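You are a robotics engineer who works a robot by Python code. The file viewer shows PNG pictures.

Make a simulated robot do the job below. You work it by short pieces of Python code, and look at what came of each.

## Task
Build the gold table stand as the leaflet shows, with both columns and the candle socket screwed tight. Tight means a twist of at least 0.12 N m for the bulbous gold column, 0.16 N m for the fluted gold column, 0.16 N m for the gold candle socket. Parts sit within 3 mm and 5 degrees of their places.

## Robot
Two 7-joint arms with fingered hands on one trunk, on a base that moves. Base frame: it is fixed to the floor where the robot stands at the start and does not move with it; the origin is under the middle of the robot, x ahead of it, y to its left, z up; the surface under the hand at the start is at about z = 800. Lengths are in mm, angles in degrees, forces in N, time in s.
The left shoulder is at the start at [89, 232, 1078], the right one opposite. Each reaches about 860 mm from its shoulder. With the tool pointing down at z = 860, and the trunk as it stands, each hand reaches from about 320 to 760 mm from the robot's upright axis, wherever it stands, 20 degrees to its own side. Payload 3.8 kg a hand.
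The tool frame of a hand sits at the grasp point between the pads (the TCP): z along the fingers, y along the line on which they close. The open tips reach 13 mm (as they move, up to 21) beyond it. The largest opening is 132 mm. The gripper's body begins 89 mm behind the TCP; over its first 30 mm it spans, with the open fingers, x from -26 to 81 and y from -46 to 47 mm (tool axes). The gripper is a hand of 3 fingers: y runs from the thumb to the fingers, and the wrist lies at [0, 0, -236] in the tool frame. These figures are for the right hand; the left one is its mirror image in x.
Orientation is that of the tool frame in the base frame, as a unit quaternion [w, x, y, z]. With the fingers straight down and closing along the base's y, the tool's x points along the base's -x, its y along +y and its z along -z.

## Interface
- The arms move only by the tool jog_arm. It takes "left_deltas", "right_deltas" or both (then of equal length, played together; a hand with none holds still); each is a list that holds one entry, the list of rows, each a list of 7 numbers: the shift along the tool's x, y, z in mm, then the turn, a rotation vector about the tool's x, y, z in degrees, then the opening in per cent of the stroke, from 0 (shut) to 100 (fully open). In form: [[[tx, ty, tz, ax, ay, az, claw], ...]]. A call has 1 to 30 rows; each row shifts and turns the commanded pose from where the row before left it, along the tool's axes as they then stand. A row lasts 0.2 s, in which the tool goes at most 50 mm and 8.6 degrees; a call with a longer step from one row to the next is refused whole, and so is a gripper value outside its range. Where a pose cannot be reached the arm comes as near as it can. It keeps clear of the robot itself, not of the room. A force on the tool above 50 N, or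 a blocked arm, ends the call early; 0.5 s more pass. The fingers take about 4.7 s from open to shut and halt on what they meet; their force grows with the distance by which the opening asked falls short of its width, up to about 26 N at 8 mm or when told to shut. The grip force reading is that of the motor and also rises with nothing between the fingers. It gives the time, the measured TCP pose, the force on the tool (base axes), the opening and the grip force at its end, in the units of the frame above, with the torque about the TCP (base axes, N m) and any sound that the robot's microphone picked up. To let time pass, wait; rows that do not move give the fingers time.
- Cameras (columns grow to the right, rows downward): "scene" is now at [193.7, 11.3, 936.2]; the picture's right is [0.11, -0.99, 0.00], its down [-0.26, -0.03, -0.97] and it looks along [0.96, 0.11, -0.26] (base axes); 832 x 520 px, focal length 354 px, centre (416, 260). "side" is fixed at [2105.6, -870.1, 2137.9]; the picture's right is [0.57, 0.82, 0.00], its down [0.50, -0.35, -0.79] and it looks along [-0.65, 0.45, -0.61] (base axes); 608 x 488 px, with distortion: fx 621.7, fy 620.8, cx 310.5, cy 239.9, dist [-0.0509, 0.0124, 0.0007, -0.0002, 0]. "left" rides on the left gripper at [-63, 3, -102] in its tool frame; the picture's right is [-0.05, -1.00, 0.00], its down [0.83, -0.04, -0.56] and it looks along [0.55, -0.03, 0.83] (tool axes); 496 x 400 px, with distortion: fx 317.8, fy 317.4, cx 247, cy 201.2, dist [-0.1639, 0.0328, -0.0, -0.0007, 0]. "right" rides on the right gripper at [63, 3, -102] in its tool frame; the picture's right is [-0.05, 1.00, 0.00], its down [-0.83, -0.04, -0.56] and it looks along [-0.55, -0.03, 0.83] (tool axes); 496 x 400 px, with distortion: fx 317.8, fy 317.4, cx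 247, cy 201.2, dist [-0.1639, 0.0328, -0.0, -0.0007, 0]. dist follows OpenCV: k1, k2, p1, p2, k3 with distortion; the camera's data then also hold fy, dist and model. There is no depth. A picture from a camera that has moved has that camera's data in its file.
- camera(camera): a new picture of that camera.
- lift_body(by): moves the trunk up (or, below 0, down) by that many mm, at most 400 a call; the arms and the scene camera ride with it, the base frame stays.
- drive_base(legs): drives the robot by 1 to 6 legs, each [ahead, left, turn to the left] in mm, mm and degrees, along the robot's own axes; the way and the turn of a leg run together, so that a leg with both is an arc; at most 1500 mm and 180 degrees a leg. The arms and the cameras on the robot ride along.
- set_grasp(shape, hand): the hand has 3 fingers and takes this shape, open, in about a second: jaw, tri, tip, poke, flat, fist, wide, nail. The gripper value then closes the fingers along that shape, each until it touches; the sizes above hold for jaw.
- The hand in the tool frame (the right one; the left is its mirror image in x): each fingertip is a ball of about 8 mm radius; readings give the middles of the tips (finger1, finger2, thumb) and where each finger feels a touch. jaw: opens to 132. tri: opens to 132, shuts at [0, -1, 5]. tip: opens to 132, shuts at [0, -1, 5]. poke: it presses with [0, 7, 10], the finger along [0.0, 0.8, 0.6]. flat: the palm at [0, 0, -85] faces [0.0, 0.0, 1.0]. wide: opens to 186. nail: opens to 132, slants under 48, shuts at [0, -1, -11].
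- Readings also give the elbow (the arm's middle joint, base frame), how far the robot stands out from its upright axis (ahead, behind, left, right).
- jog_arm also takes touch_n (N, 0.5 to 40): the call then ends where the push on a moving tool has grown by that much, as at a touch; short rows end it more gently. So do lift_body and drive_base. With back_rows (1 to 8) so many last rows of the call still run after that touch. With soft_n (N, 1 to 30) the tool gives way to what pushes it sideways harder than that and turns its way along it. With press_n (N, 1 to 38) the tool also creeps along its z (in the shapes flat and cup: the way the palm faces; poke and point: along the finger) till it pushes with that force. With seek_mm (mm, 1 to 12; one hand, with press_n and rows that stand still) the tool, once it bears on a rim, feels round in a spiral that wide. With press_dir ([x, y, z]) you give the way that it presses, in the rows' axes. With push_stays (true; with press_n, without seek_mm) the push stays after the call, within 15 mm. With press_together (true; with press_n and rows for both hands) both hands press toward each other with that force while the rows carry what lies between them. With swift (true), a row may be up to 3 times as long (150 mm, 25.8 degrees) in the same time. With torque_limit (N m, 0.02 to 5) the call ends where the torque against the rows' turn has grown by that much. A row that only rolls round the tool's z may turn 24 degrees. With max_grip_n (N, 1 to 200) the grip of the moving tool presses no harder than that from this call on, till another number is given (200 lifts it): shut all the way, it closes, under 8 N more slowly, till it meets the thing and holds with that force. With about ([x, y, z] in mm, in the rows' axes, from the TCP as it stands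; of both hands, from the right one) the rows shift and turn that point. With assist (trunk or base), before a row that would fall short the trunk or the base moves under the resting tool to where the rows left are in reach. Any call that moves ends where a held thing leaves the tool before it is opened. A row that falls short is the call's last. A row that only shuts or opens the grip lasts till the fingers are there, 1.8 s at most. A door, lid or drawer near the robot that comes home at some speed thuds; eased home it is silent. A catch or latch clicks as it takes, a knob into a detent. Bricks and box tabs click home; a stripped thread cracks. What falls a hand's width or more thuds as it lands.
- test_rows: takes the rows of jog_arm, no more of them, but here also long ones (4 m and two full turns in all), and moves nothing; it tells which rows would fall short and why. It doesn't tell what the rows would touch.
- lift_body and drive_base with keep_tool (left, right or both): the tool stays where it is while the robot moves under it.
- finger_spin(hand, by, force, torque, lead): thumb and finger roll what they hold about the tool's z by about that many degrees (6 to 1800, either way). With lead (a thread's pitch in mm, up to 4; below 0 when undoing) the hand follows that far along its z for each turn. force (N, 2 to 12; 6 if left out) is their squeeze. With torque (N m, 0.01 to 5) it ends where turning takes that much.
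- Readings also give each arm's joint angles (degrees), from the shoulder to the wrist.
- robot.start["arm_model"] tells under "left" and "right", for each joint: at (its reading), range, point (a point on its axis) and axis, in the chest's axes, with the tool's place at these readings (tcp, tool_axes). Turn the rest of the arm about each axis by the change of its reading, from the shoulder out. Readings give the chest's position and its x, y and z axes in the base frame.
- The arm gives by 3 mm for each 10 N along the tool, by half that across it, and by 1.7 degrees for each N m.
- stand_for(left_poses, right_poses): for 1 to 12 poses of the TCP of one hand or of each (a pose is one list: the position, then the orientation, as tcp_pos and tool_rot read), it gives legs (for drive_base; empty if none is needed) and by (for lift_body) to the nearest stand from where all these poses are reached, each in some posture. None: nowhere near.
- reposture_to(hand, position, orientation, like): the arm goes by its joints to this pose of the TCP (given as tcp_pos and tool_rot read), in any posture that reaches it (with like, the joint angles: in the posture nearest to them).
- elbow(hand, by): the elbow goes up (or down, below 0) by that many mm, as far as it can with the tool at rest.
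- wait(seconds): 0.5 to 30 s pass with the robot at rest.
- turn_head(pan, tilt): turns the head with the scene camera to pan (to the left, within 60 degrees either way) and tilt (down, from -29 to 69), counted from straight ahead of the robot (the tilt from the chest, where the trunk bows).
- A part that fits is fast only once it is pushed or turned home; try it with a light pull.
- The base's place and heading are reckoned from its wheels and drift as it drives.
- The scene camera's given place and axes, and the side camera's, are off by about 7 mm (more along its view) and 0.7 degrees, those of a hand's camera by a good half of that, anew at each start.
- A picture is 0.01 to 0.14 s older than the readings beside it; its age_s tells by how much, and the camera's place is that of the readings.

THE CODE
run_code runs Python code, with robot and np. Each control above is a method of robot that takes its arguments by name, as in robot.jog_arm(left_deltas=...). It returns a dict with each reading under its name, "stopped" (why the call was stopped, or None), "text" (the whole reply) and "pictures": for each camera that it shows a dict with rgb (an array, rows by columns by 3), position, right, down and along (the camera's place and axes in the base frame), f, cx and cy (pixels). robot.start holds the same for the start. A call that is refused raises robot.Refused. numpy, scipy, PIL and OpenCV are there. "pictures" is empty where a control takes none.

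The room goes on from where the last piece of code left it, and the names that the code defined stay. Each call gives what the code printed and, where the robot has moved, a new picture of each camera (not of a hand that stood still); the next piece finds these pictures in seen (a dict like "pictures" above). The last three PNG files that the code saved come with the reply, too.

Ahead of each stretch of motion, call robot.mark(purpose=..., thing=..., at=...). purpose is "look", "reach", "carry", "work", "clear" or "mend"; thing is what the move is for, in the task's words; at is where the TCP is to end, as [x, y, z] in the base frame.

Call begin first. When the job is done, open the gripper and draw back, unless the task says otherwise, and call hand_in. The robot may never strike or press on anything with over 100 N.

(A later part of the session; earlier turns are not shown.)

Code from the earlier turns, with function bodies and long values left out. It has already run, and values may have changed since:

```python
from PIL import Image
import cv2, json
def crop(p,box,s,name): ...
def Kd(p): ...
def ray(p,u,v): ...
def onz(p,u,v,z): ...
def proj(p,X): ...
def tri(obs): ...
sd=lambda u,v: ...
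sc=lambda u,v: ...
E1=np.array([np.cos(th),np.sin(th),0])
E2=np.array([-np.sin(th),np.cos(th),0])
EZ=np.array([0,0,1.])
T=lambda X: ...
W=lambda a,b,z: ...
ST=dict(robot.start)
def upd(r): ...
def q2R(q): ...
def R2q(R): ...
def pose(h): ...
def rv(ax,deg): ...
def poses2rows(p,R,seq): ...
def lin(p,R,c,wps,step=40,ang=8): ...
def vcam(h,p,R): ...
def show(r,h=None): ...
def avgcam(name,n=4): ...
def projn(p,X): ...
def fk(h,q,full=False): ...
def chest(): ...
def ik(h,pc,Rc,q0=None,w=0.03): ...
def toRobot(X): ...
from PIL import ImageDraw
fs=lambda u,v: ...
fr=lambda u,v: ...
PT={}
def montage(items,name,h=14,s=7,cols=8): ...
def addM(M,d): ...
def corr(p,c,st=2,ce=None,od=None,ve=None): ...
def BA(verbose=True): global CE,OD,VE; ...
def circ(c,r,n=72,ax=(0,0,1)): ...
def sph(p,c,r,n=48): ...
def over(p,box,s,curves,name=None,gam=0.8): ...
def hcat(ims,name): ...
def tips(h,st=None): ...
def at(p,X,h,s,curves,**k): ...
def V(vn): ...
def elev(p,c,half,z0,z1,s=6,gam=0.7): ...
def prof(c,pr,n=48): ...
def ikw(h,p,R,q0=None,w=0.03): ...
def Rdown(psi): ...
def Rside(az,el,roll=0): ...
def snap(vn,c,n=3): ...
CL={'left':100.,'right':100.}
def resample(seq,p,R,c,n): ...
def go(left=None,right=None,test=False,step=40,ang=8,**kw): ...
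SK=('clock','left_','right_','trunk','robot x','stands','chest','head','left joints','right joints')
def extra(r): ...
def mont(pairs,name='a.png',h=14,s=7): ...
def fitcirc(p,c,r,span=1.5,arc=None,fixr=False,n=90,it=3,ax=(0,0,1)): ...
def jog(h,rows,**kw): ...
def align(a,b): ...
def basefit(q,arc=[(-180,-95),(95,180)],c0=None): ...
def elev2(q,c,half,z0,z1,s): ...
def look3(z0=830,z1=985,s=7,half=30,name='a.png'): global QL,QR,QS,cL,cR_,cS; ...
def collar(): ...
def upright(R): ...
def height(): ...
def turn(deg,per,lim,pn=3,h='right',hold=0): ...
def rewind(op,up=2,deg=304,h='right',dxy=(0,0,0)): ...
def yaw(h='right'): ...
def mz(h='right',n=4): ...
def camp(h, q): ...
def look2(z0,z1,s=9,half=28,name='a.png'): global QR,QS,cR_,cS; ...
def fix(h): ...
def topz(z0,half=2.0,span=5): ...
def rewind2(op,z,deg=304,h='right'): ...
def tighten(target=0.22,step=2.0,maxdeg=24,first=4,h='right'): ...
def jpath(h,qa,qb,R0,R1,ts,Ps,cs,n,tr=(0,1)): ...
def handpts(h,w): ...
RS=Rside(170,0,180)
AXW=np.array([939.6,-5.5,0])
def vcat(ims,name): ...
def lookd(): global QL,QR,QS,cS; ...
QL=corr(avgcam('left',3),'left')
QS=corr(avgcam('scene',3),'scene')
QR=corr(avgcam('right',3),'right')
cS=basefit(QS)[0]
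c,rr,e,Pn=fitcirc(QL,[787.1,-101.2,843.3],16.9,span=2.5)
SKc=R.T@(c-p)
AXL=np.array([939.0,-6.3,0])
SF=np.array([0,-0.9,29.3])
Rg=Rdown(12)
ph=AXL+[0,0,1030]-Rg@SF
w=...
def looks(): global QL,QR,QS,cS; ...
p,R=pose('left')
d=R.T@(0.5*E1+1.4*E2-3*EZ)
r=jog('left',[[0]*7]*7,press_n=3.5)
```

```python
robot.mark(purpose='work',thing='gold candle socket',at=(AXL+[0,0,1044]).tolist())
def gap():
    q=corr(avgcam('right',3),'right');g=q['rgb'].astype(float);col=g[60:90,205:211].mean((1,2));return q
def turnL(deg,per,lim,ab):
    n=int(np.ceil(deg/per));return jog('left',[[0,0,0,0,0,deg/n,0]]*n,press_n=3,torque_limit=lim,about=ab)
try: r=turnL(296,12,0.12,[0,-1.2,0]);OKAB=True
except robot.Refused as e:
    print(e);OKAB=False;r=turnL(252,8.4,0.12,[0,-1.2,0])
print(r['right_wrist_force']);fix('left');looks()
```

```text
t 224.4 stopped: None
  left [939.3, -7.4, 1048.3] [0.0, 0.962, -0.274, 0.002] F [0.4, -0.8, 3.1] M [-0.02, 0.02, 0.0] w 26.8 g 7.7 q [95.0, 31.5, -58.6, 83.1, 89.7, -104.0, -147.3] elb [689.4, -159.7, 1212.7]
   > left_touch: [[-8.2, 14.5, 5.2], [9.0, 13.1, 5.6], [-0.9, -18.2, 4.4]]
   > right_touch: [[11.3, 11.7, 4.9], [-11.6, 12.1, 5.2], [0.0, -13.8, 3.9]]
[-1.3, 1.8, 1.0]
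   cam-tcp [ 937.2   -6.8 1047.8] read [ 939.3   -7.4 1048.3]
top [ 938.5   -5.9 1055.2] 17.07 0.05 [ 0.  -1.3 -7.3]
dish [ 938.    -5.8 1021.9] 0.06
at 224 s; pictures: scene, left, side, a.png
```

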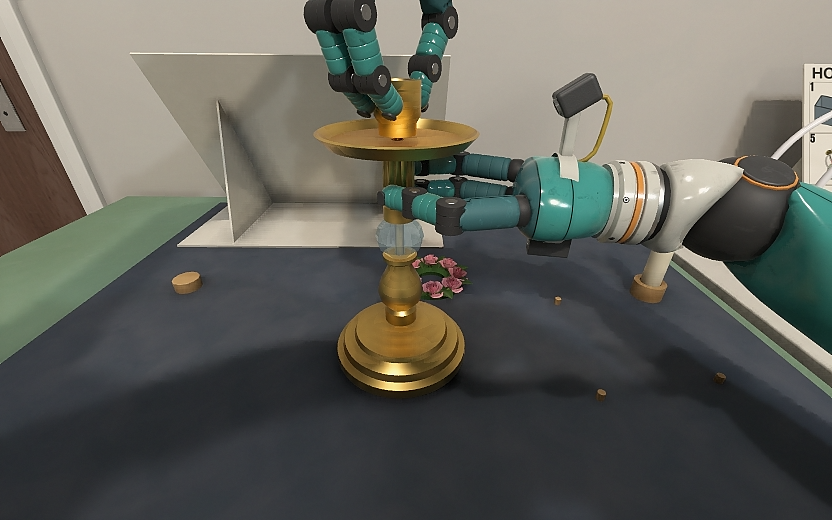

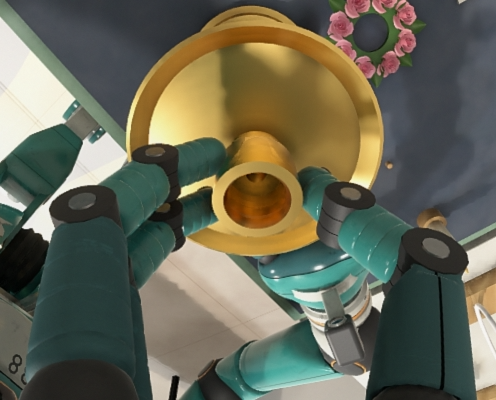

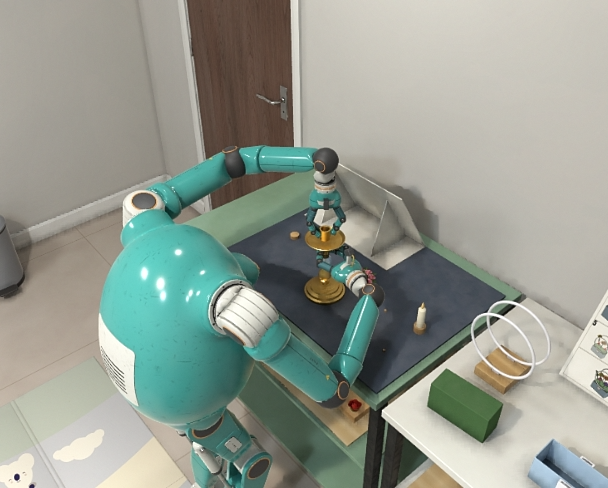

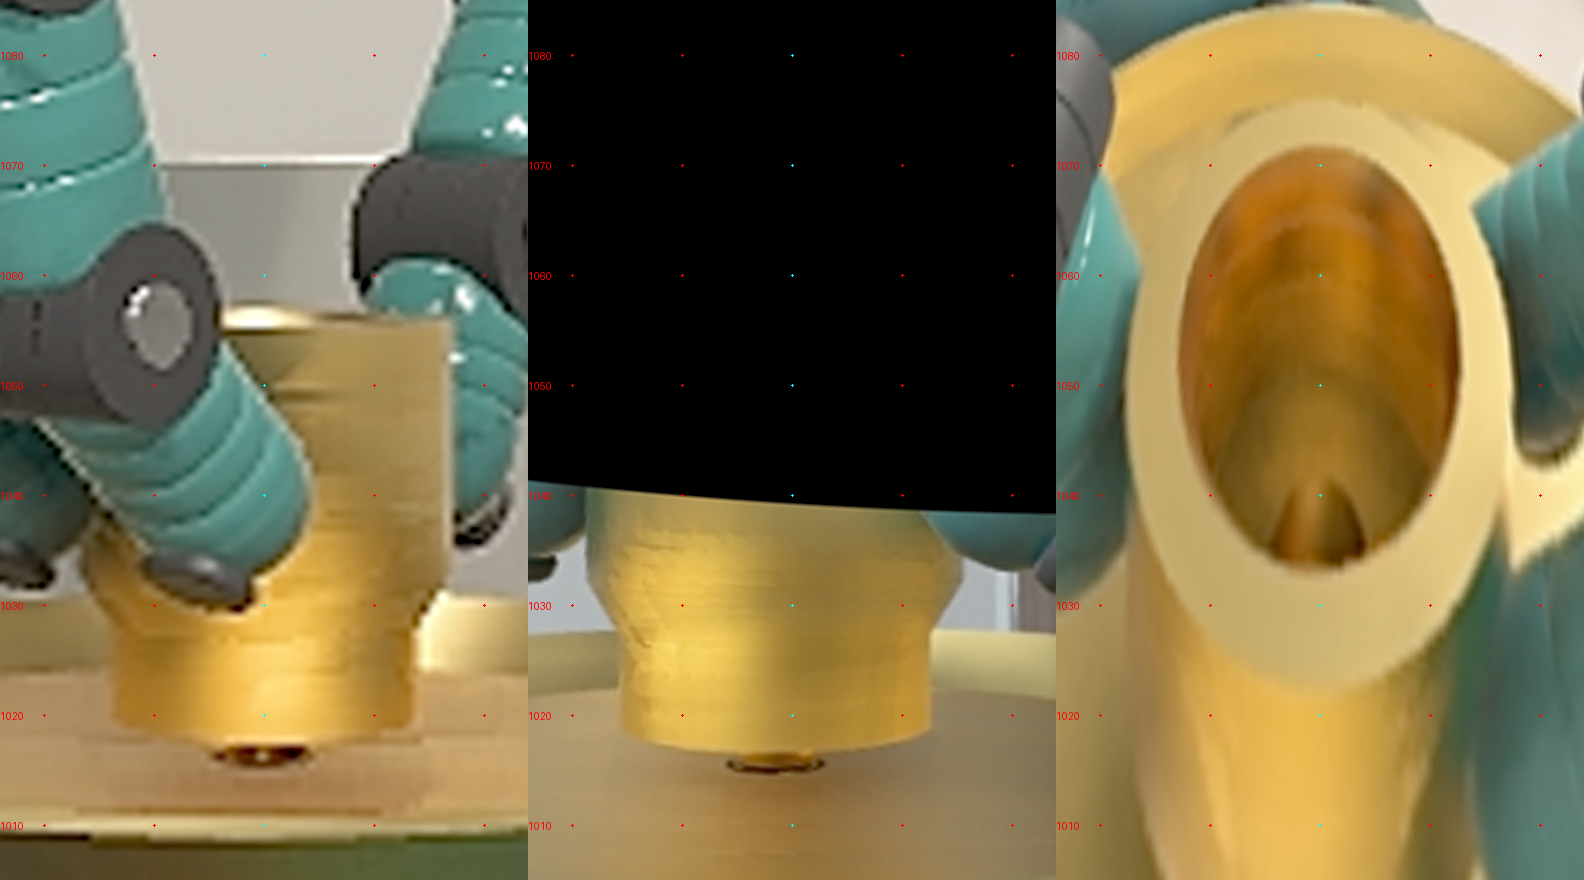

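```python
ABL=[0,-1.0,0]
def strokeL(deg,per,lim,back=None,up=0.8):
    back=back or deg;n=int(np.ceil((back-8)/23.9))
    jog('left',[[0,0,0,0,0,0,34],[0,0,-up,0,0,-8,34]]+[[0,0,0,0,0,-(back-8)/n,34]]*n,about=ABL)
    r=jog('left',[[0]*7],max_grip_n=9);print(r['left_fingertips'])
    return turnL(deg,per,lim,ABL)
for per,back in((19,298),(19,302),(14,302)):
    r=strokeL(302,per,0.1,back);print('R',r['right_wrist_force'])
    if r['stopped'] or np.linalg.norm(r['left_wrist_force'][:2])>7: break
fix('left');looks()
```

```text
t 228.7 stopped: None
  left [938.8, -5.6, 1047.7] [0.002, -0.684, 0.73, 0.001] F [0.4, 0.3, -0.7] M [0.01, -0.02, 0.02] w 44.7 g 0.1 q [100.3, 34.3, -67.6, 83.1, 96.2, -97.3, 150.3] elb [685.3, -160.8, 1243.5]
   > right_touch: [[11.2, 12.1, 5.0], [-12.3, 11.4, 5.6], [-0.1, -12.9, 3.5]]
t 230.6 stopped: None
  left [938.5, -5.6, 1047.4] [0.001, -0.682, 0.731, 0.0] F [0.3, 0.2, 0.3] M [-0.03, 0.02, -0.03] w 26.1 g 9.4 q [100.3, 34.3, -67.6, 83.1, 96.2, -97.3, 150.1] elb [685.1, -160.7, 1240.7]
   > left_mean force: [0.37, -0.11, 0.15]
   > left_touch: [[-7.8, 14.1, 4.9], [9.9, 13.3, 4.6], [0.4, -18.0, 4.4]]
   > right_mean force: [-0.39, 0.44, -0.18]
   > right_touch: [[10.8, 12.0, 4.8], [-11.6, 12.1, 4.4], [-0.5, -13.3, 4.3]]
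[[-11.7, 17.9, 5.2], [11.8, 18.0, 4.8], [-0.1, -25.1, 4.5]]
t 234.3 stopped: None
  left [939.9, -7.8, 1045.6] [-0.001, 0.95, -0.311, 0.001] F [0.4, 1.1, 3.6] M [-0.01, 0.02, 0.05] w 26.0 g 9.2 q [94.6, 31.4, -58.6, 83.4, 89.2, -103.9, -151.5] elb [690.1, -157.3, 1210.5]
   > left_touch: [[-8.8, 12.9, 4.8], [9.6, 12.5, 4.7], [-1.5, -18.9, 3.2]]
   > right_touch: [[10.9, 11.9, 5.0], [-11.9, 11.8, 5.1], [-0.8, -12.8, 4.7]]
R [-0.1, 0.2, -0.4]
t 238.6 stopped: None
  left [938.7, -7.3, 1046.9] [0.0, -0.684, 0.729, 0.001] F [0.0, -0.8, 0.1] M [0.01, -0.01, 0.04] w 44.8 g 0.0 q [99.2, 33.8, -66.4, 83.1, 95.1, -98.2, 150.5] elb [684.7, -163.0, 1237.0]
   > right_touch: [[11.2, 11.9, 5.1], [-11.7, 11.8, 4.5], [0.2, -12.6, 3.0]]
t 240.5 stopped: None
  left [938.6, -7.5, 1046.7] [0.0, -0.682, 0.731, 0.001] F [0.0, 0.1, -0.8] M [0.0, 0.0, -0.01] w 27.5 g 5.8 q [99.2, 33.8, -66.4, 83.1, 95.1, -98.2, 150.3] elb [687.1, -160.2, 1235.3]
   > left_mean force: [0.15, -0.01, -0.13]
   > left_touch: [[-8.0, 14.1, 5.2], [9.1, 13.1, 5.3], [-0.4, -17.4, 4.3]]
   > right_mean force: [-0.18, 0.43, -0.06]
   > right_touch: [[10.5, 11.5, 4.6], [-12.6, 11.1, 4.9], [0.2, -12.8, 3.9]]
[[-11.6, 18.4, 4.5], [11.9, 17.2, 4.7], [-0.6, -25.4, 4.3]]
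t 244.1 stopped: None
  left [939.8, -7.3, 1044.7] [-0.001, 0.95, -0.311, 0.001] F [0.1, 1.4, 2.9] M [0.0, 0.0, 0.01] w 26.4 g 9.2 q [94.2, 31.2, -58.7, 83.2, 89.1, -103.9, -151.6] elb [694.2, -159.2, 1209.6]
   > left_touch: [[-8.2, 12.9, 5.2], [8.9, 12.3, 5.5], [-0.6, -18.0, 4.2]]
   > right_touch: [[11.0, 11.9, 4.2], [-11.1, 13.0, 5.1], [-0.3, -13.1, 3.9]]
R [0.0, 0.2, -0.1]
t 248.4 stopped: None
  left [939.5, -6.7, 1043.2] [0.003, -0.685, 0.729, -0.001] F [-1.2, -0.5, 0.0] M [0.04, -0.01, 0.01] w 44.9 g 0.1 q [98.9, 34.0, -66.6, 83.5, 95.0, -97.6, 150.6] elb [686.0, -161.5, 1234.6]
   > right_touch: [[10.9, 12.1, 4.9], [-12.1, 12.0, 5.0], [0.1, -13.6, 3.8]]
t 250.2 stopped: None
  left [939.6, -6.8, 1043.0] [0.002, -0.683, 0.731, 0.001] F [0.1, -0.6, 0.3] M [0.02, -0.03, -0.02] w 25.6 g 9.4 q [98.9, 34.0, -66.6, 83.5, 94.9, -97.6, 150.3] elb [686.0, -161.5, 1234.6]
   > left_mean force: [-0.15, 0.22, 0.1]
   > left_touch: [[-7.4, 12.4, 4.3], [8.6, 12.2, 5.5], [-0.7, -18.5, 4.6]]
   > right_mean force: [-0.38, 0.58, -0.25]
   > right_touch: [[11.6, 11.5, 4.7], [-11.5, 12.5, 5.4], [0.0, -13.6, 4.1]]
[[-11.5, 18.2, 5.4], [11.8, 18.1, 5.3], [0.1, -25.0, 4.6]]
t 255.1 stopped: None
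  left [938.8, -7.5, 1041.3] [0.0, 0.951, -0.31, 0.002] F [-0.5, 1.3, 2.7] M [0.01, 0.01, 0.08] w 25.3 g 8.7 q [94.0, 31.3, -58.9, 83.3, 89.2, -103.5, -151.5] elb [688.7, -159.0, 1207.2]
   > left_touch: [[-8.2, 12.3, 5.4], [9.6, 11.1, 5.7], [-1.2, -17.5, 4.1]]
   > right_touch: [[10.5, 12.3, 4.5], [-11.3, 12.1, 5.4], [-0.1, -12.7, 3.9]]
R [-0.2, 0.2, 0.0]
   cam-tcp [ 937.4   -7.  1042.3] read [ 938.8   -7.5 1041.3]
top [ 939.    -7.7 1049.2] 15.67 0.31 [ 1.3 -0.3 -7.3]
dish [ 938.5   -5.5 1021.9] 0.1
at 255 s; pictures: scene, left, side, a.png
```

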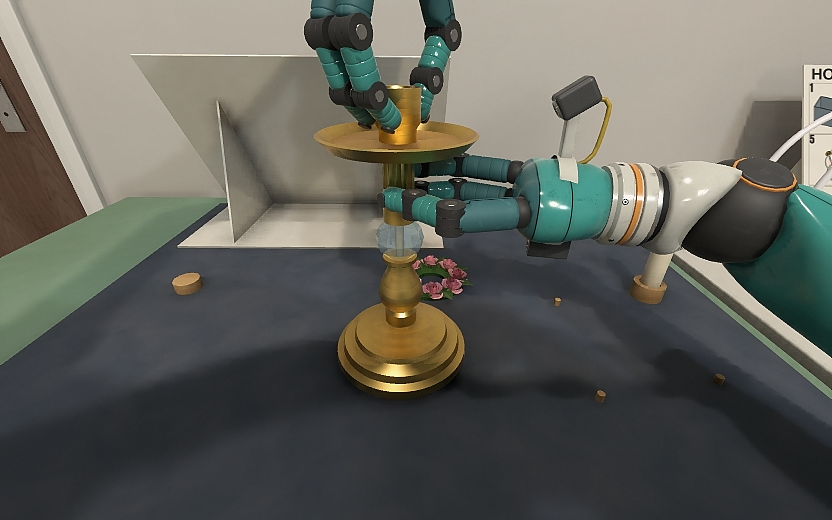

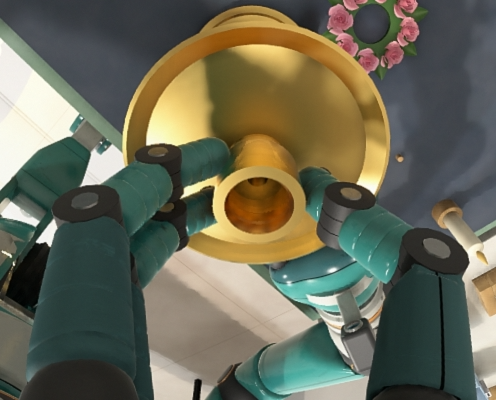

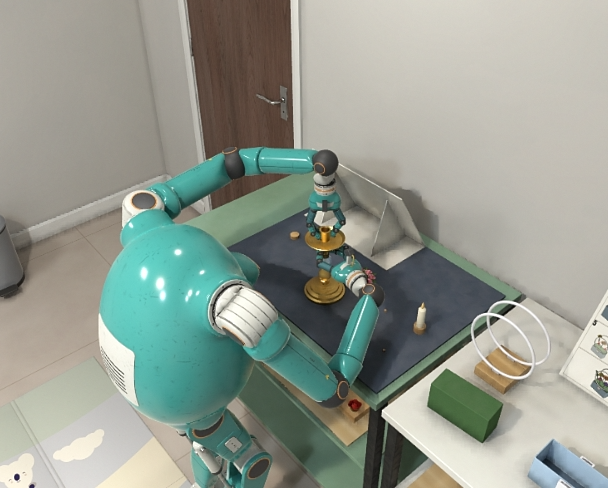

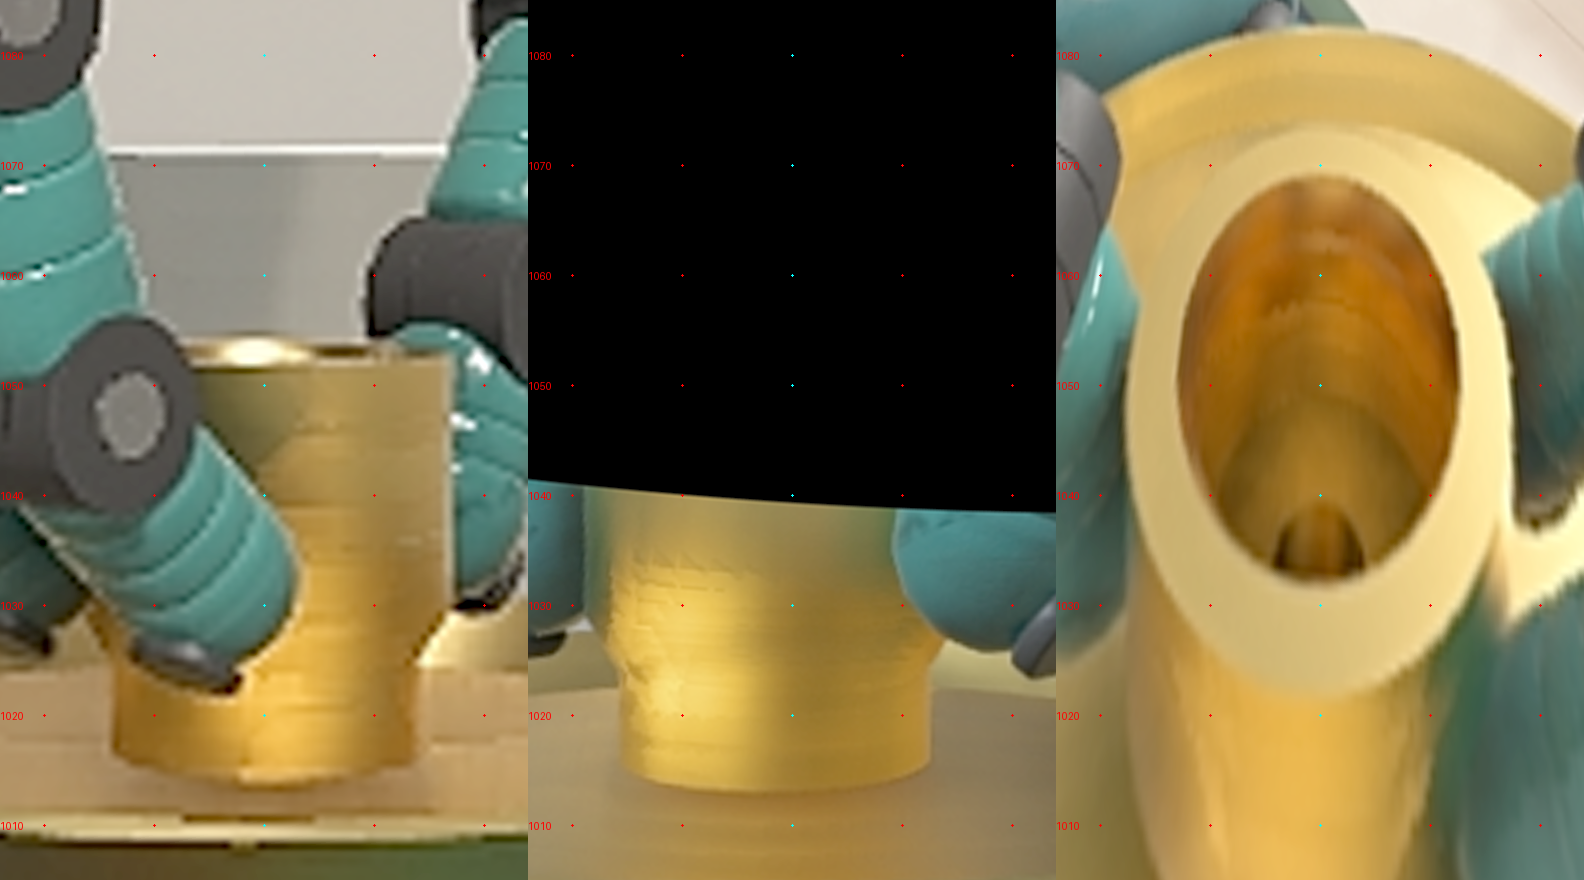

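```python
r=strokeL(297,9.9,0.1,back=306,up=2.5);print('R',r['right_wrist_force'],r['right_moment'],yaw('left'))
def tighten(h,target=0.24,step=3.0,maxdeg=33,first=6):
    tot=0;s=first;o='right' if h=='left' else 'left';prev=0
    while tot<maxdeg:
        n=int(np.ceil(s/1.5));r=robot.jog_arm(**{h+'_deltas':[[[0,0,0,0,0,s/n,0]]*n]},about=ABL,max_grip_n=15);upd(r);tot+=s
        m=r[h+'_moment'][2]
        print(tot,round(yaw(h),1),'M',r[h+'_moment'],'F',r[h+'_wrist_force'],'g',r[h+'_grip_force'],'Mo',r[o+'_moment'],r['stopped'],[l for l in r['text'].split('\n') if not l.startswith(SK)])
        if (m+prev)/2>=target-.015 or m>=target+.04 or r['stopped']: break
        s=step;prev=m
    return r
if r['stopped']: r=tighten('left')
fix('left');looks()
```

```text
t 259.4 stopped: None
  left [938.1, -7.2, 1043.1] [0.0, 0.708, -0.707, 0.001] F [0.1, -1.0, -0.6] M [0.0, -0.01, -0.01] w 45.2 g 0.0 q [98.8, 33.8, -66.3, 83.3, 94.9, -98.2, 154.3] elb [687.9, -160.6, 1235.8]
   > right_touch: [[10.8, 11.7, 4.7], [-12.5, 12.1, 4.7], [0.3, -13.4, 4.4]]
t 261.0 stopped: None
  left [938.4, -7.2, 1042.7] [-0.001, -0.707, 0.708, -0.001] F [-0.3, 0.4, 0.1] M [0.0, 0.0, -0.04] w 27.3 g 9.2 q [98.9, 33.7, -66.3, 83.2, 94.9, -98.2, 154.1] elb [687.9, -160.6, 1235.8]
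   > left_mean force: [0.0, -0.07, 0.14]
   > left_touch: [[-8.2, 13.9, 4.5], [9.0, 12.8, 5.4], [-1.0, -18.7, 3.9]]
   > right_mean force: [-0.2, 0.28, -0.06]
   > right_touch: [[10.7, 11.9, 5.3], [-12.0, 12.4, 5.1], [-0.5, -13.5, 4.3]]
[[-12.2, 18.9, 4.7], [11.3, 17.2, 4.9], [-0.1, -24.8, 3.6]]
t 267.9 stopped: stopped in row 30 (left hand): the torque grew by the amount asked; the commanded pose is now the measured one
  left [939.6, -8.1, 1039.8] [0.0, 0.973, -0.23, 0.001] F [0.5, 0.9, 0.5] M [0.01, -0.03, 0.09] w 26.5 g 9.4 q [94.1, 31.3, -59.0, 83.4, 89.1, -103.5, -142.0] elb [693.3, -156.2, 1209.1]
   > left_touch: [[-9.4, 13.1, 4.9], [8.4, 12.6, 5.5], [0.0, -18.5, 4.3]]
   > right_touch: [[10.9, 12.0, 5.5], [-12.5, 11.7, 4.5], [-0.7, -12.8, 3.5]]
   > stopped in row 30 (left hand): the torque grew by the amount asked; the commanded pose is now the measured one
R [-0.8, -0.2, -0.1] [-0.02, -0.01, -0.02] -57.20080568578674
6 -51.5 M [-0.01, 0.02, 0.15] F [1.1, -1.3, -0.1] g 15.4 Mo [-0.01, -0.02, -0.03] None []
9.0 -48.6 M [-0.01, -0.02, 0.21] F [0.8, 0.0, 0.0] g 15.1 Mo [-0.02, -0.03, -0.02] None []
12.0 -45.5 M [0.0, -0.04, 0.2] F [0.8, -0.2, -0.3] g 14.6 Mo [0.01, 0.01, -0.06] None []
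15.0 -42.5 M [-0.01, -0.05, 0.24] F [-0.3, -1.2, 1.7] g 15.2 Mo [0.01, 0.01, -0.04] None []
18.0 -39.5 M [0.02, 0.02, 0.29] F [0.6, -0.4, 0.0] g 14.6 Mo [-0.01, 0.0, -0.04] None []
   cam-tcp [ 938.9   -5.9 1040.4] read [ 939.7   -8.2 1039.7]
top [ 939.9   -7.  1047.5] 15.62 0.24 [ 0.9 -0.2 -7.3]
dish [ 939.7   -4.6 1021.9] 0.05
at 272 s; pictures: scene, left, side, a.png
```

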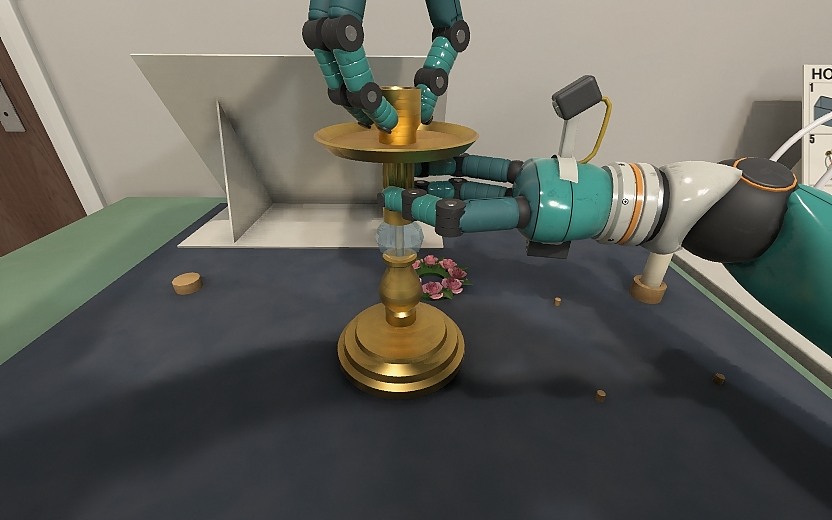

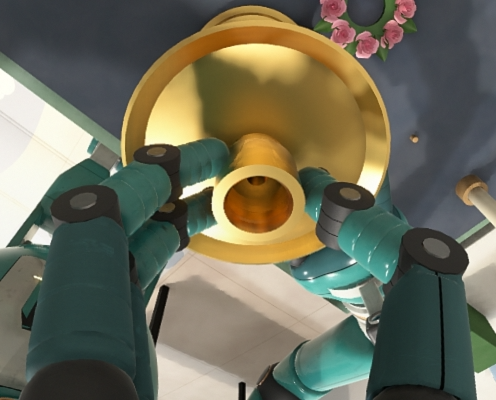

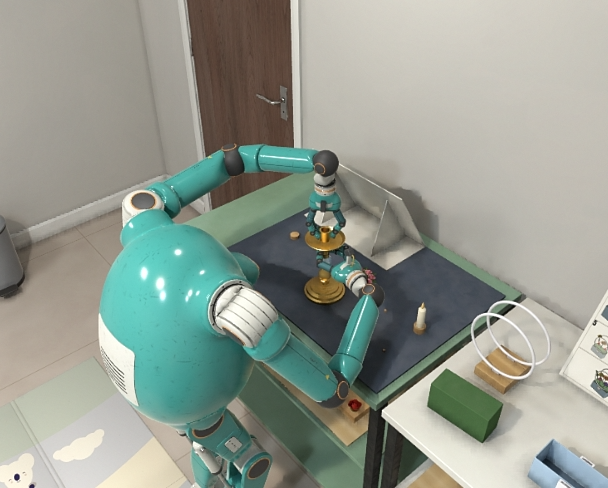

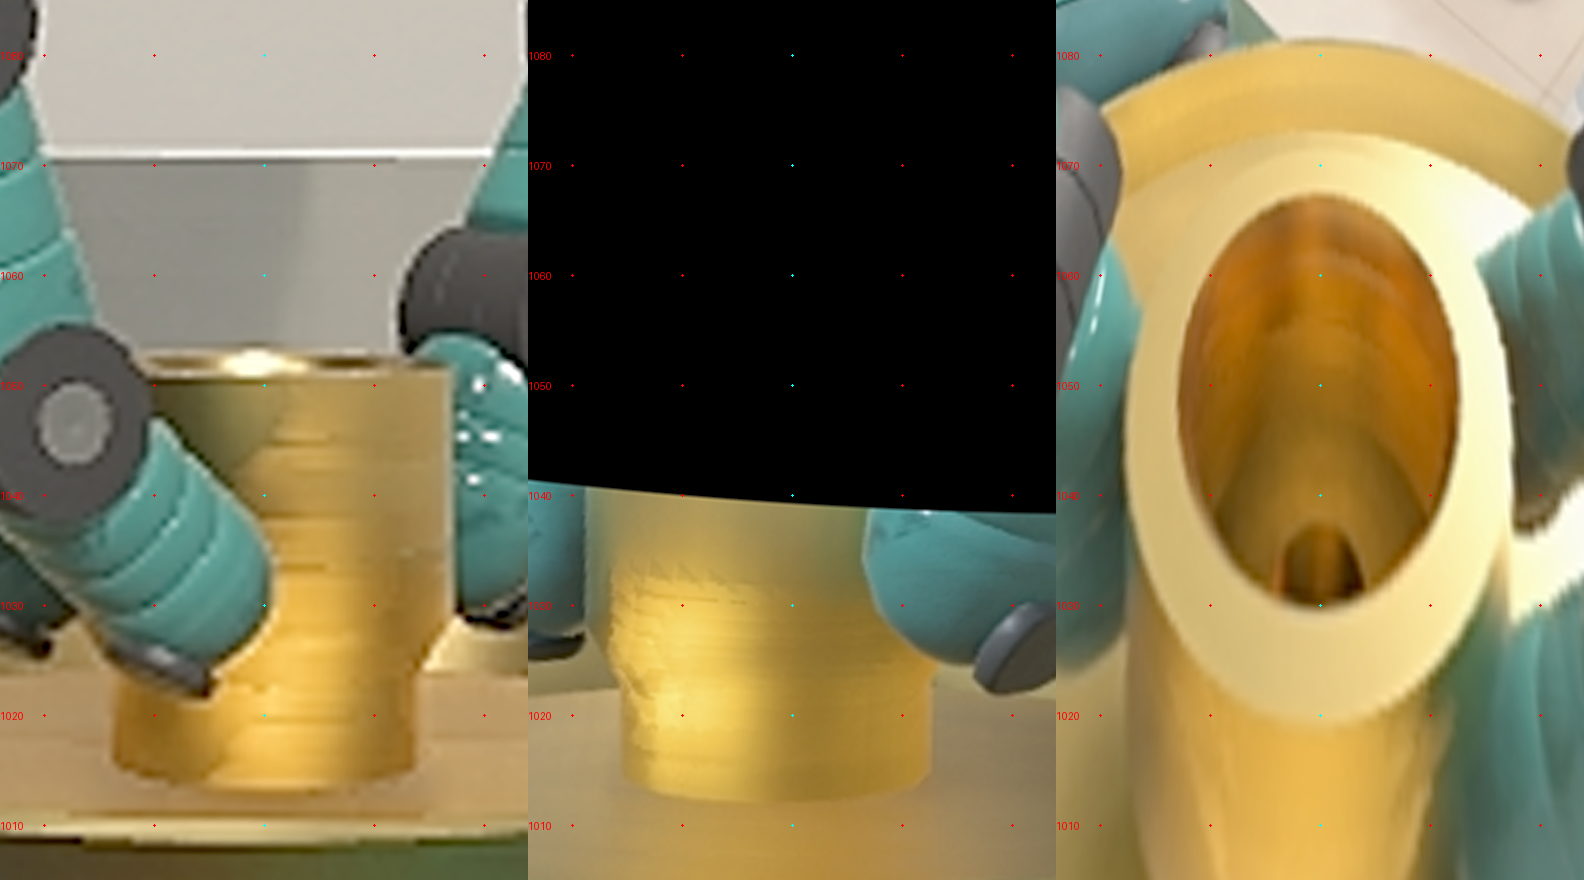

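```python
w0=np.array([958,124.,812])
for vn in('r3','l3','r2','l4','l5','s3'):
    q=V(vn);print(vn,projn(q,w0))
def topv(p,c,z,half=60,s=6):
    xx,yy=np.meshgrid((np.arange(2*half*s)+.5)/s-half,half-(np.arange(2*half*s)+.5)/s)
    X=np.array([c[0],c[1],z])+xx[...,None]*E1+yy[...,None]*E2;uv=(projn(p,X)-.5).astype(np.float32)
    im=Image.fromarray((255*(cv2.remap(p['rgb'],uv[...,0],uv[...,1],cv2.INTER_CUBIC)/255.)**.7).astype(np.uint8));dr=ImageDraw.Draw(im)
    for x in range(-half//10*10,half+1,10):
        for y in range(-half//10*10,half+1,10): dr.ellipse(((x+half)*s-1,(half-y)*s-1,(x+half)*s+1,(half-y)*s+1),fill=(255,255,0) if x and y else (0,255,255))
    return im
hcat([topv(V('r3'),w0,818,55,5),topv(V('l4'),w0,818,55,5),topv(V('s3'),w0,818,55,5)],'a.png')
hcat([elev(V('s0'),w0,55,795,845,8),elev(V('s0'),PT['flame'],25,795,925,6),elev(V('s3'),PT['flame'],25,795,925,6)],'b.png')
print(T(w0),ikw('right',np.r_[w0[:2],820],Rdown(-60),[85,5,-60,20,70,-80,-110]))
print(robot.stand_for(right_poses=[[*w0[:2],820,*R2q(Rdown(-60))]])['text'])
```

```text
r3 [340.2 169.5]
l3 [277.8 336.4]
r2 [145.8 212.6]
l4 [129.2  93.7]
l5 [ 88.6 128.4]
s3 [429.1 277.9]
[965.8  19.8 812. ] (array([  87.6,    0.6,  -61.6,   10.9,   73. ,  -78.1, -123.4]), np.float64(2.503456638469804), array([1093.4, -138.9, 1123.3]))
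legs: []
by: -300.0
at 272 s; pictures: scene, side, a.png, b.png
```

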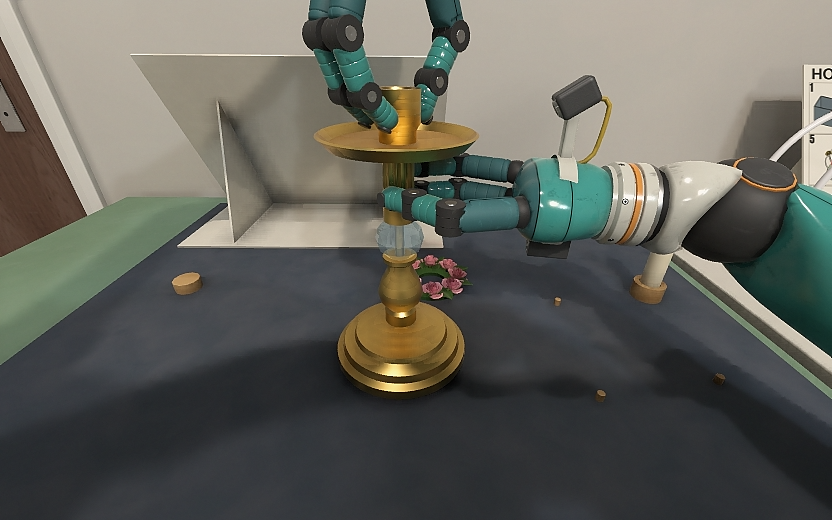

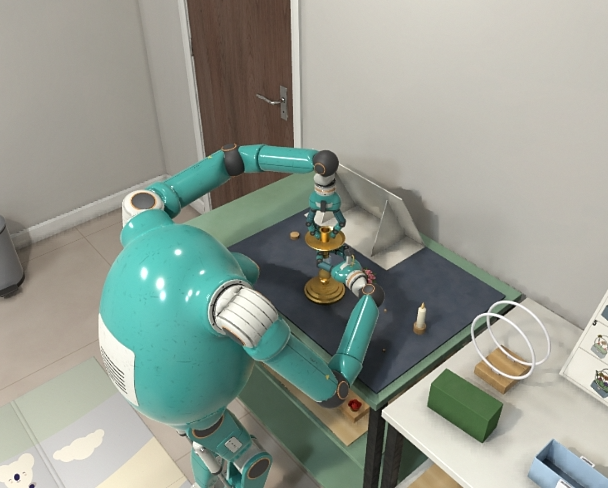

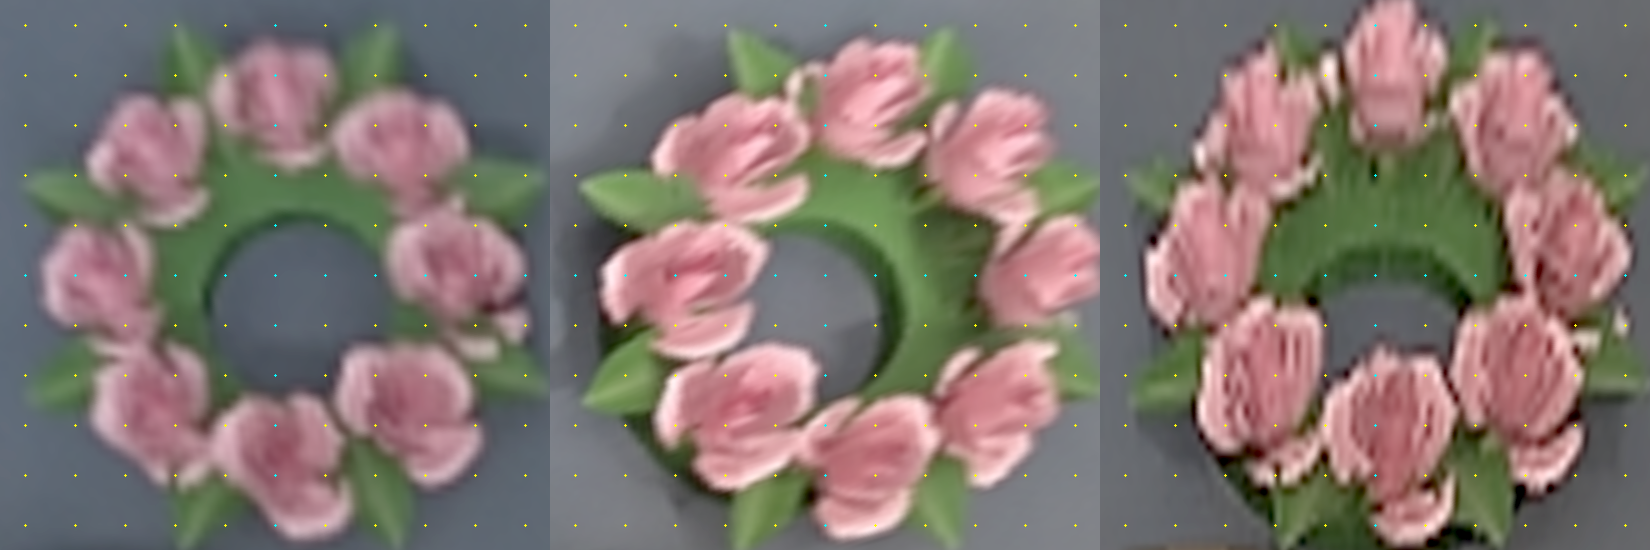

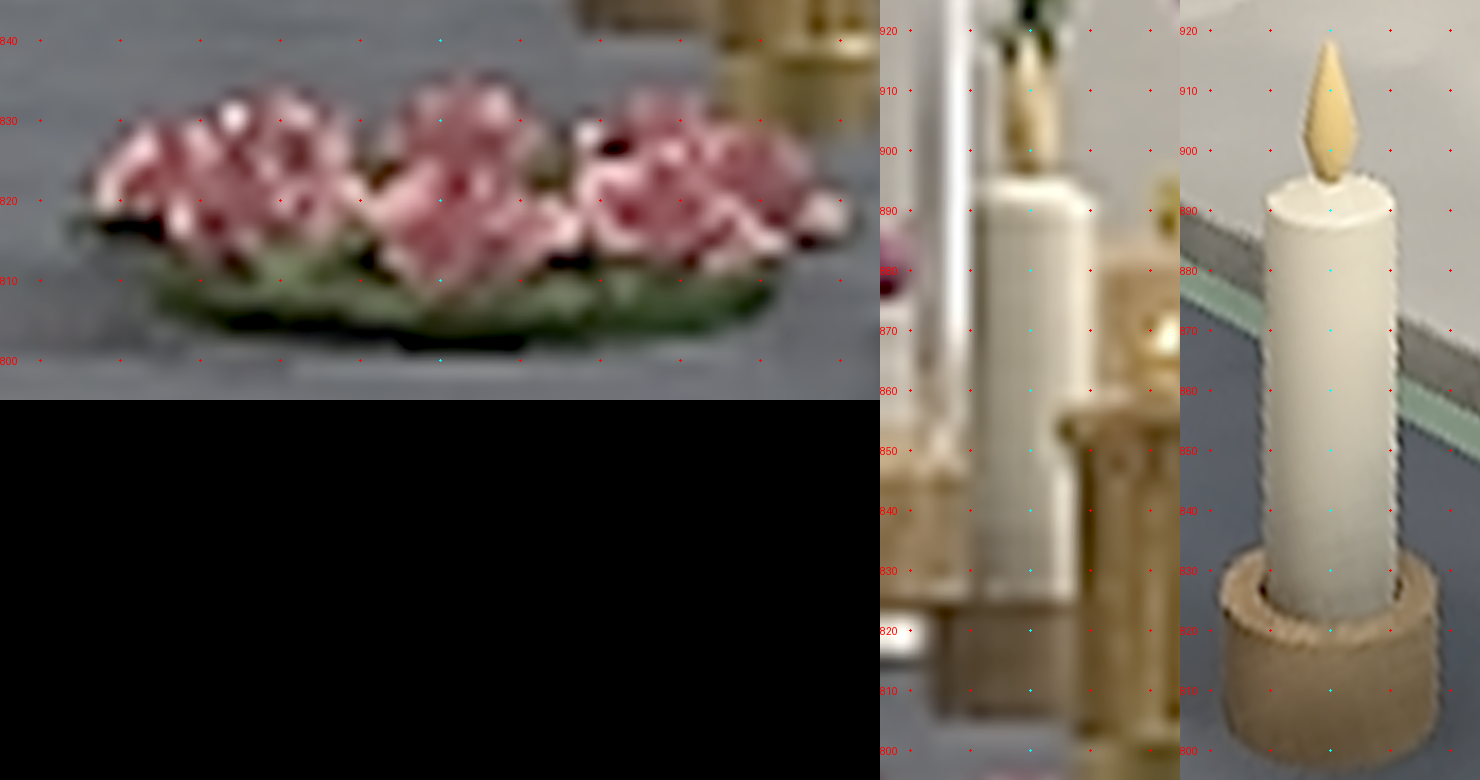

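```python
WR=W(968.8,17.3,0)
def standdist(X):
    r=np.linalg.norm(X[:,:2]-AXW[:2],axis=1);z=X[:,2];o=[]
    for R_,z0,z1 in((60,1013,1023),(17,1013,1053),(21,850,1013),(65,806,815),(57,815,828),(44,828,845)):
        o.append(np.hypot(np.maximum(r-R_,0),np.maximum(np.maximum(z0-z,z-z1),0)))
    return np.min(o,0)
def armclear(q,cp,cR):
    p,R,pts_=fk('right',q,True);P=cp+pts_@cR.T;p=cp+cR@p;R=cR@R;t=np.linspace(0,1,25)[:,None]
    return [round(x) for x in (standdist(P[3]+(P[5]-P[3])*t).min()-46,standdist(P[5]+(p-R[:,2]*138-P[5])*t).min()-36,standdist(p+np.array([[72,0,-105],[-48,0,-115.]])@R.T).min()-22)],T(P[3])
cp0,cR0=chest()
def chestat(by):
    f=-by/115;fw=cR0[:,0].copy();fw[2]=0;fw/=np.linalg.norm(fw);return cp0+fw*57*f-120*f*EZ,rv(cR0[:,1],20*f)@cR0
pr,Rr_=pose('right')
for by,tilt,tdir,psi in((0,0,0,-22.5),(0,3,-22.5,-22.5),(0,5,-45,-45),(0,5,-45,-22.5),(-40,0,0,-22.5),(-70,0,0,-22.5)):
    tv=Rdown(tdir)[:,0];R=rv(np.cross(EZ,tv),tilt)@Rdown(psi);p=WR+[0,0,820];cp,cR=chestat(by)
    for q0 in([85,15,-65,30,80,-80,-80],[80,5,-35,30,45,-95,-80]):
        q,e=ik('right',cR.T@(p-cp),cR.T@R,q0);print(by,tilt,psi,q,round(e,1),*armclear(q,cp,cR))
    if by==0:
        seq=[(pr-RS[:,2]*70,Rr_,40),(WR+E1*110+[0,0,900],R,80),(WR+[0,0,860],R,80),(p,R,80)]
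        print(robot.test_rows(right_deltas=[poses2rows(pr,Rr_,seq)])['text'].split('\n')[:-1])
```

```text
0 0 -22.5 [ 87.8   1.3 -66.3  11.6  77.8 -78.2 -85.6] 0.5 [9, 33, 42] [1074.6 -255.3 1122.9]
0 0 -22.5 [ 85.6  -0.7 -35.1  11.3  46.3 -81.1 -87.3] 0.5 [9, 33, 42] [1073.8 -255.8 1122.2]
['right hand would fall short: row 4 (row 4: the arm would meet the other arm; short by 33.0 mm and 0.0 degrees; the last pose is in reach with the trunk moved by -50.0 mm; with assist the robot looks for a place from which the rows are in reach)']
0 3 -22.5 [ 83.6  10.5 -67.   32.6  74.8 -77.8 -74.7] 0.0 [10, 25, 41] [1129.7 -243.1 1111.3]
0 3 -22.5 [ 76.9   4.8 -35.5  32.2  43.2 -86.2 -79.8] 0.0 [3, 25, 41] [1116.9 -255.3 1081.8]
['every row is in reach']
0 5 -45 [ 82.2  13.5 -66.8  37.8  75.5 -76.3 -95.5] 0.0 [14, 26, 71] [1148.2 -241.2 1107.9]
0 5 -45 [  74.4    6.8  -35.2   37.4   44.2  -86.2 -101.3] 0.0 [6, 26, 71] [1131.7 -256.4 1071.1]
['every row is in reach']
0 5 -22.5 [ 82.2  13.5 -66.8  37.8  75.5 -76.4 -73. ] 0.0 [14, 26, 43] [1148.2 -241.2 1107.9]
0 5 -22.5 [ 74.4   6.8 -35.2  37.4  44.2 -86.3 -78.9] 0.0 [6, 26, 43] [1131.7 -256.5 1071. ]
['every row is in reach']
-40 0 -22.5 [ 91.2  18.  -64.2  45.2  74.8 -86.7 -68. ] 0.0 [14, 33, 42] [1156.5 -214.2 1081.1]
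-40 0 -22.5 [ 82.5   9.8 -33.4  44.8  43.7 -98.2 -74.8] 0.0 [1, 33, 42] [1134.5 -230.7 1035. ]
-70 0 -22.5 [ 96.   23.7 -61.2  55.8  74.1 -91.9 -62.4] 0.0 [16, 33, 42] [1178.9 -195.5 1054.5]
-70 0 -22.5 [  86.    13.3  -31.1   55.2   43.8 -105.7  -70.8] 0.0 [1, 33, 42] [1148.  -214.5  996.5]
at 272 s; pictures: scene, side
```

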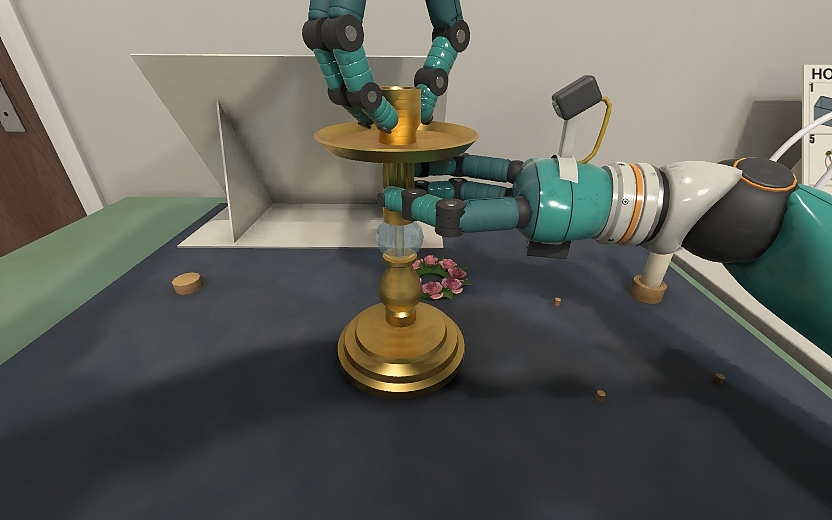

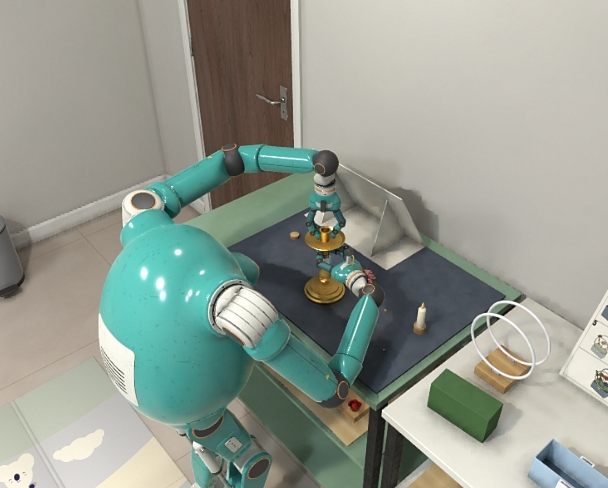

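```python
RW=rv(np.cross(EZ,Rdown(-45)[:,0]),5.5)@Rdown(-45)
def planW():
    pr,Rr_=pose('right');pl,Rl=pose('left');pw=WR+E1*55+[0,0,868]
    qb,e,_=ikw('right',pw,RW,[82,20,-67,50,76,-80,-90]);N=24
    sr=jpath('right',np.array(ST['right_joint angles']),qb,Rr_,RW,[0,.14,.35,.7,1],[pr,pr-RS[:,2]*72,W(1075,-95,945),W(1075,-10,895),pw],[33,40,55,72,76],N,tr=(0.12,1))
    sl=lin(pl,Rl,35,[(np.r_[pl[:2],1080],Rl,35,14),(np.r_[pl[:2],1090]-30*E1-12*E2,Rl,35,17),(W(700,-230,1075),Rdown(-100),35,22)])
    sl=sl+[sl[-1]]*(N-len(sl))
    return sr,sl,poses2rows(pr,Rr_,sr),poses2rows(pl,Rl,sl)
sr,sl,rowsR,rowsL=planW()
print(np.linalg.norm(np.array(rowsR)[:,3:6],axis=1).max())
print('R',[round(standdist(p+handpts('right',c)@R.T)[:9].min()-10) for p,R,c in sr])
print('Rcam',[round(standdist(p+handpts('right',c)@R.T)[10:].min()-22) for p,R,c in sr])
print('L',[round(standdist(p+handpts('left',c)@R.T).min()-9) for p,R,c in sl])
print(robot.test_rows(left_deltas=[rowsL],right_deltas=[rowsR])['text'])
```

```text
7.857566504600234
R [6, 13, 16, 23, 36, 51, 63, 70, 70, 72, 74, 77, 78, 79, 80, 81, 83, 84, 82, 75, 67, 58, 49, 40]
Rcam [55, 77, 95, 109, 122, 133, 141, 144, 142, 139, 137, 135, 134, 134, 134, 134, 134, 132, 129, 124, 118, 110, 97, 84]
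L [4, 7, 17, 18, 23, 23, 34, 50, 57, 70, 86, 106, 126, 148, 170, 193, 193, 193, 193, 193, 193, 193, 193, 193]
every row is in reach
left fingertips at the last pose, as now bent (base frame): [[713.0, -173.0, 1071.0], [736.0, -166.0, 1070.0], [713.0, -129.0, 1072.0]]
right fingertips at the last pose, as now bent (base frame): [[1013.0, 106.0, 863.0], [994.0, 121.0, 865.0], [1027.0, 142.0, 865.0]]
at 272 s; pictures: scene, side
```

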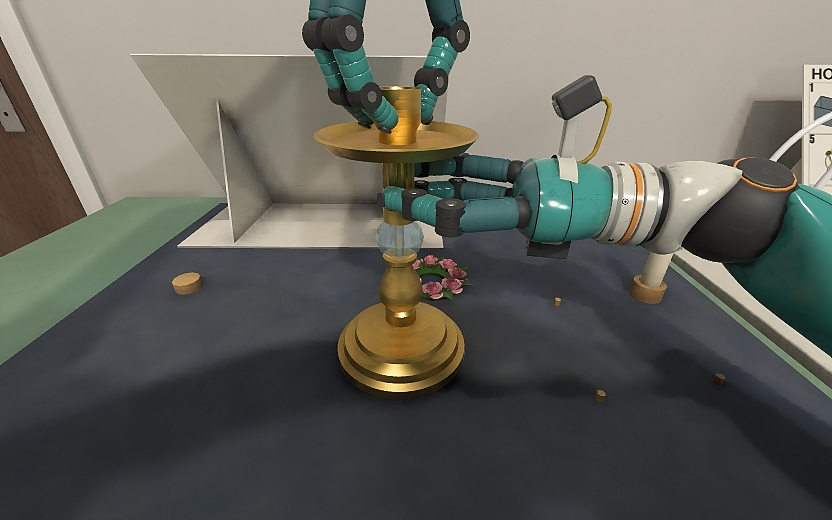

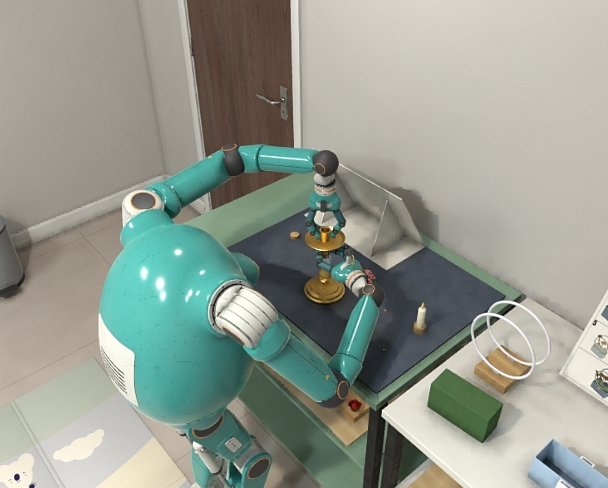

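```python
robot.mark(purpose='clear',thing='gold candle socket',at=W(700,-230,1075).tolist())
r=robot.jog_arm(left_deltas=[[[0,0,0,0,0,0,35]]],right_deltas=[[[0,0,0,0,0,0,33]]]);show(r);extra(r);fix('left');fix('right')
sr,sl,rowsR,rowsL=planW()
robot.mark(purpose='reach',thing='rose wreath',at=(WR+[0,0,821]).tolist())
r=robot.jog_arm(left_deltas=[rowsL],right_deltas=[rowsR]);show(r);extra(r);CL.update(left=35,right=76);fix('right')
print(armclear(np.array(ST['right_joint angles']),*chest()))
QR=corr(avgcam('right',3),'right');QS=corr(avgcam('scene',3),'scene');cS=basefit(QS)[0];print(cS)
hcat([topv(QR,WR,818,65,6),elev(QS,cS,70,795,1065,3)],'a.png');at(QR,WR+[0,0,815],100,5,[circ(WR+[0,0,806.4],40),circ(WR+[0,0,806.4],19)],name='b.png')
```

```text
t 272.8 stopped: None
  left [939.7, -8.1, 1039.7] [0.001, 0.925, -0.38, 0.002] F [-0.1, -0.1, 0.0] M [-0.01, 0.02, 0.02] w 46.3 g 0.1 q [95.8, 32.3, -62.0, 83.3, 91.5, -101.2, -160.1] elb [686.4, -162.4, 1217.1]
  right [942.9, -5.5, 978.3] [0.708, -0.023, -0.706, -0.021] F [1.1, 0.3, 0.0] M [-0.01, -0.05, 0.02] w 42.4 g 0.1 q [29.6, 23.2, -16.9, 95.1, 106.7, -54.5, 21.9] elb [1329.4, -269.0, 911.0]
   > left_mean force: [0.14, -0.3, 0.16]
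   > right_mean force: [-0.01, 0.56, 0.04]
   cam-tcp [ 938.5   -6.5 1039.9] read [ 939.7   -8.1 1039.7]
   cam-tcp [942.8  -6.9 978.5] read [942.9  -5.5 978.3]
t 278.0 stopped: None
  left [719.7, -153.4, 1074.9] [-0.002, 0.991, 0.137, -0.002] F [-0.5, 0.1, -0.3] M [0.02, 0.0, 0.02] w 46.6 g 0.0 q [87.9, 81.7, -56.6, 124.5, 108.4, -97.3, -105.4] elb [483.9, -330.2, 1264.0]
  right [1016.2, 128.2, 869.6] [-0.017, 0.942, -0.331, -0.046] F [0.1, 1.1, -0.4] M [0.02, -0.01, 0.01] w 99.6 g 0.2 q [76.1, 23.0, -49.3, 54.6, 63.0, -88.9, -95.0] elb [1235.7, -111.6, 1094.7]
   cam-tcp [1016.4  127.9  869.2] read [1016.2  128.2  869.6]
([75, 57, 85], array([1212. , -242.6, 1095.2]))
[939.9  -5.4 838. ]
at 278 s; pictures: scene, right, left, side, a.png, b.png
```

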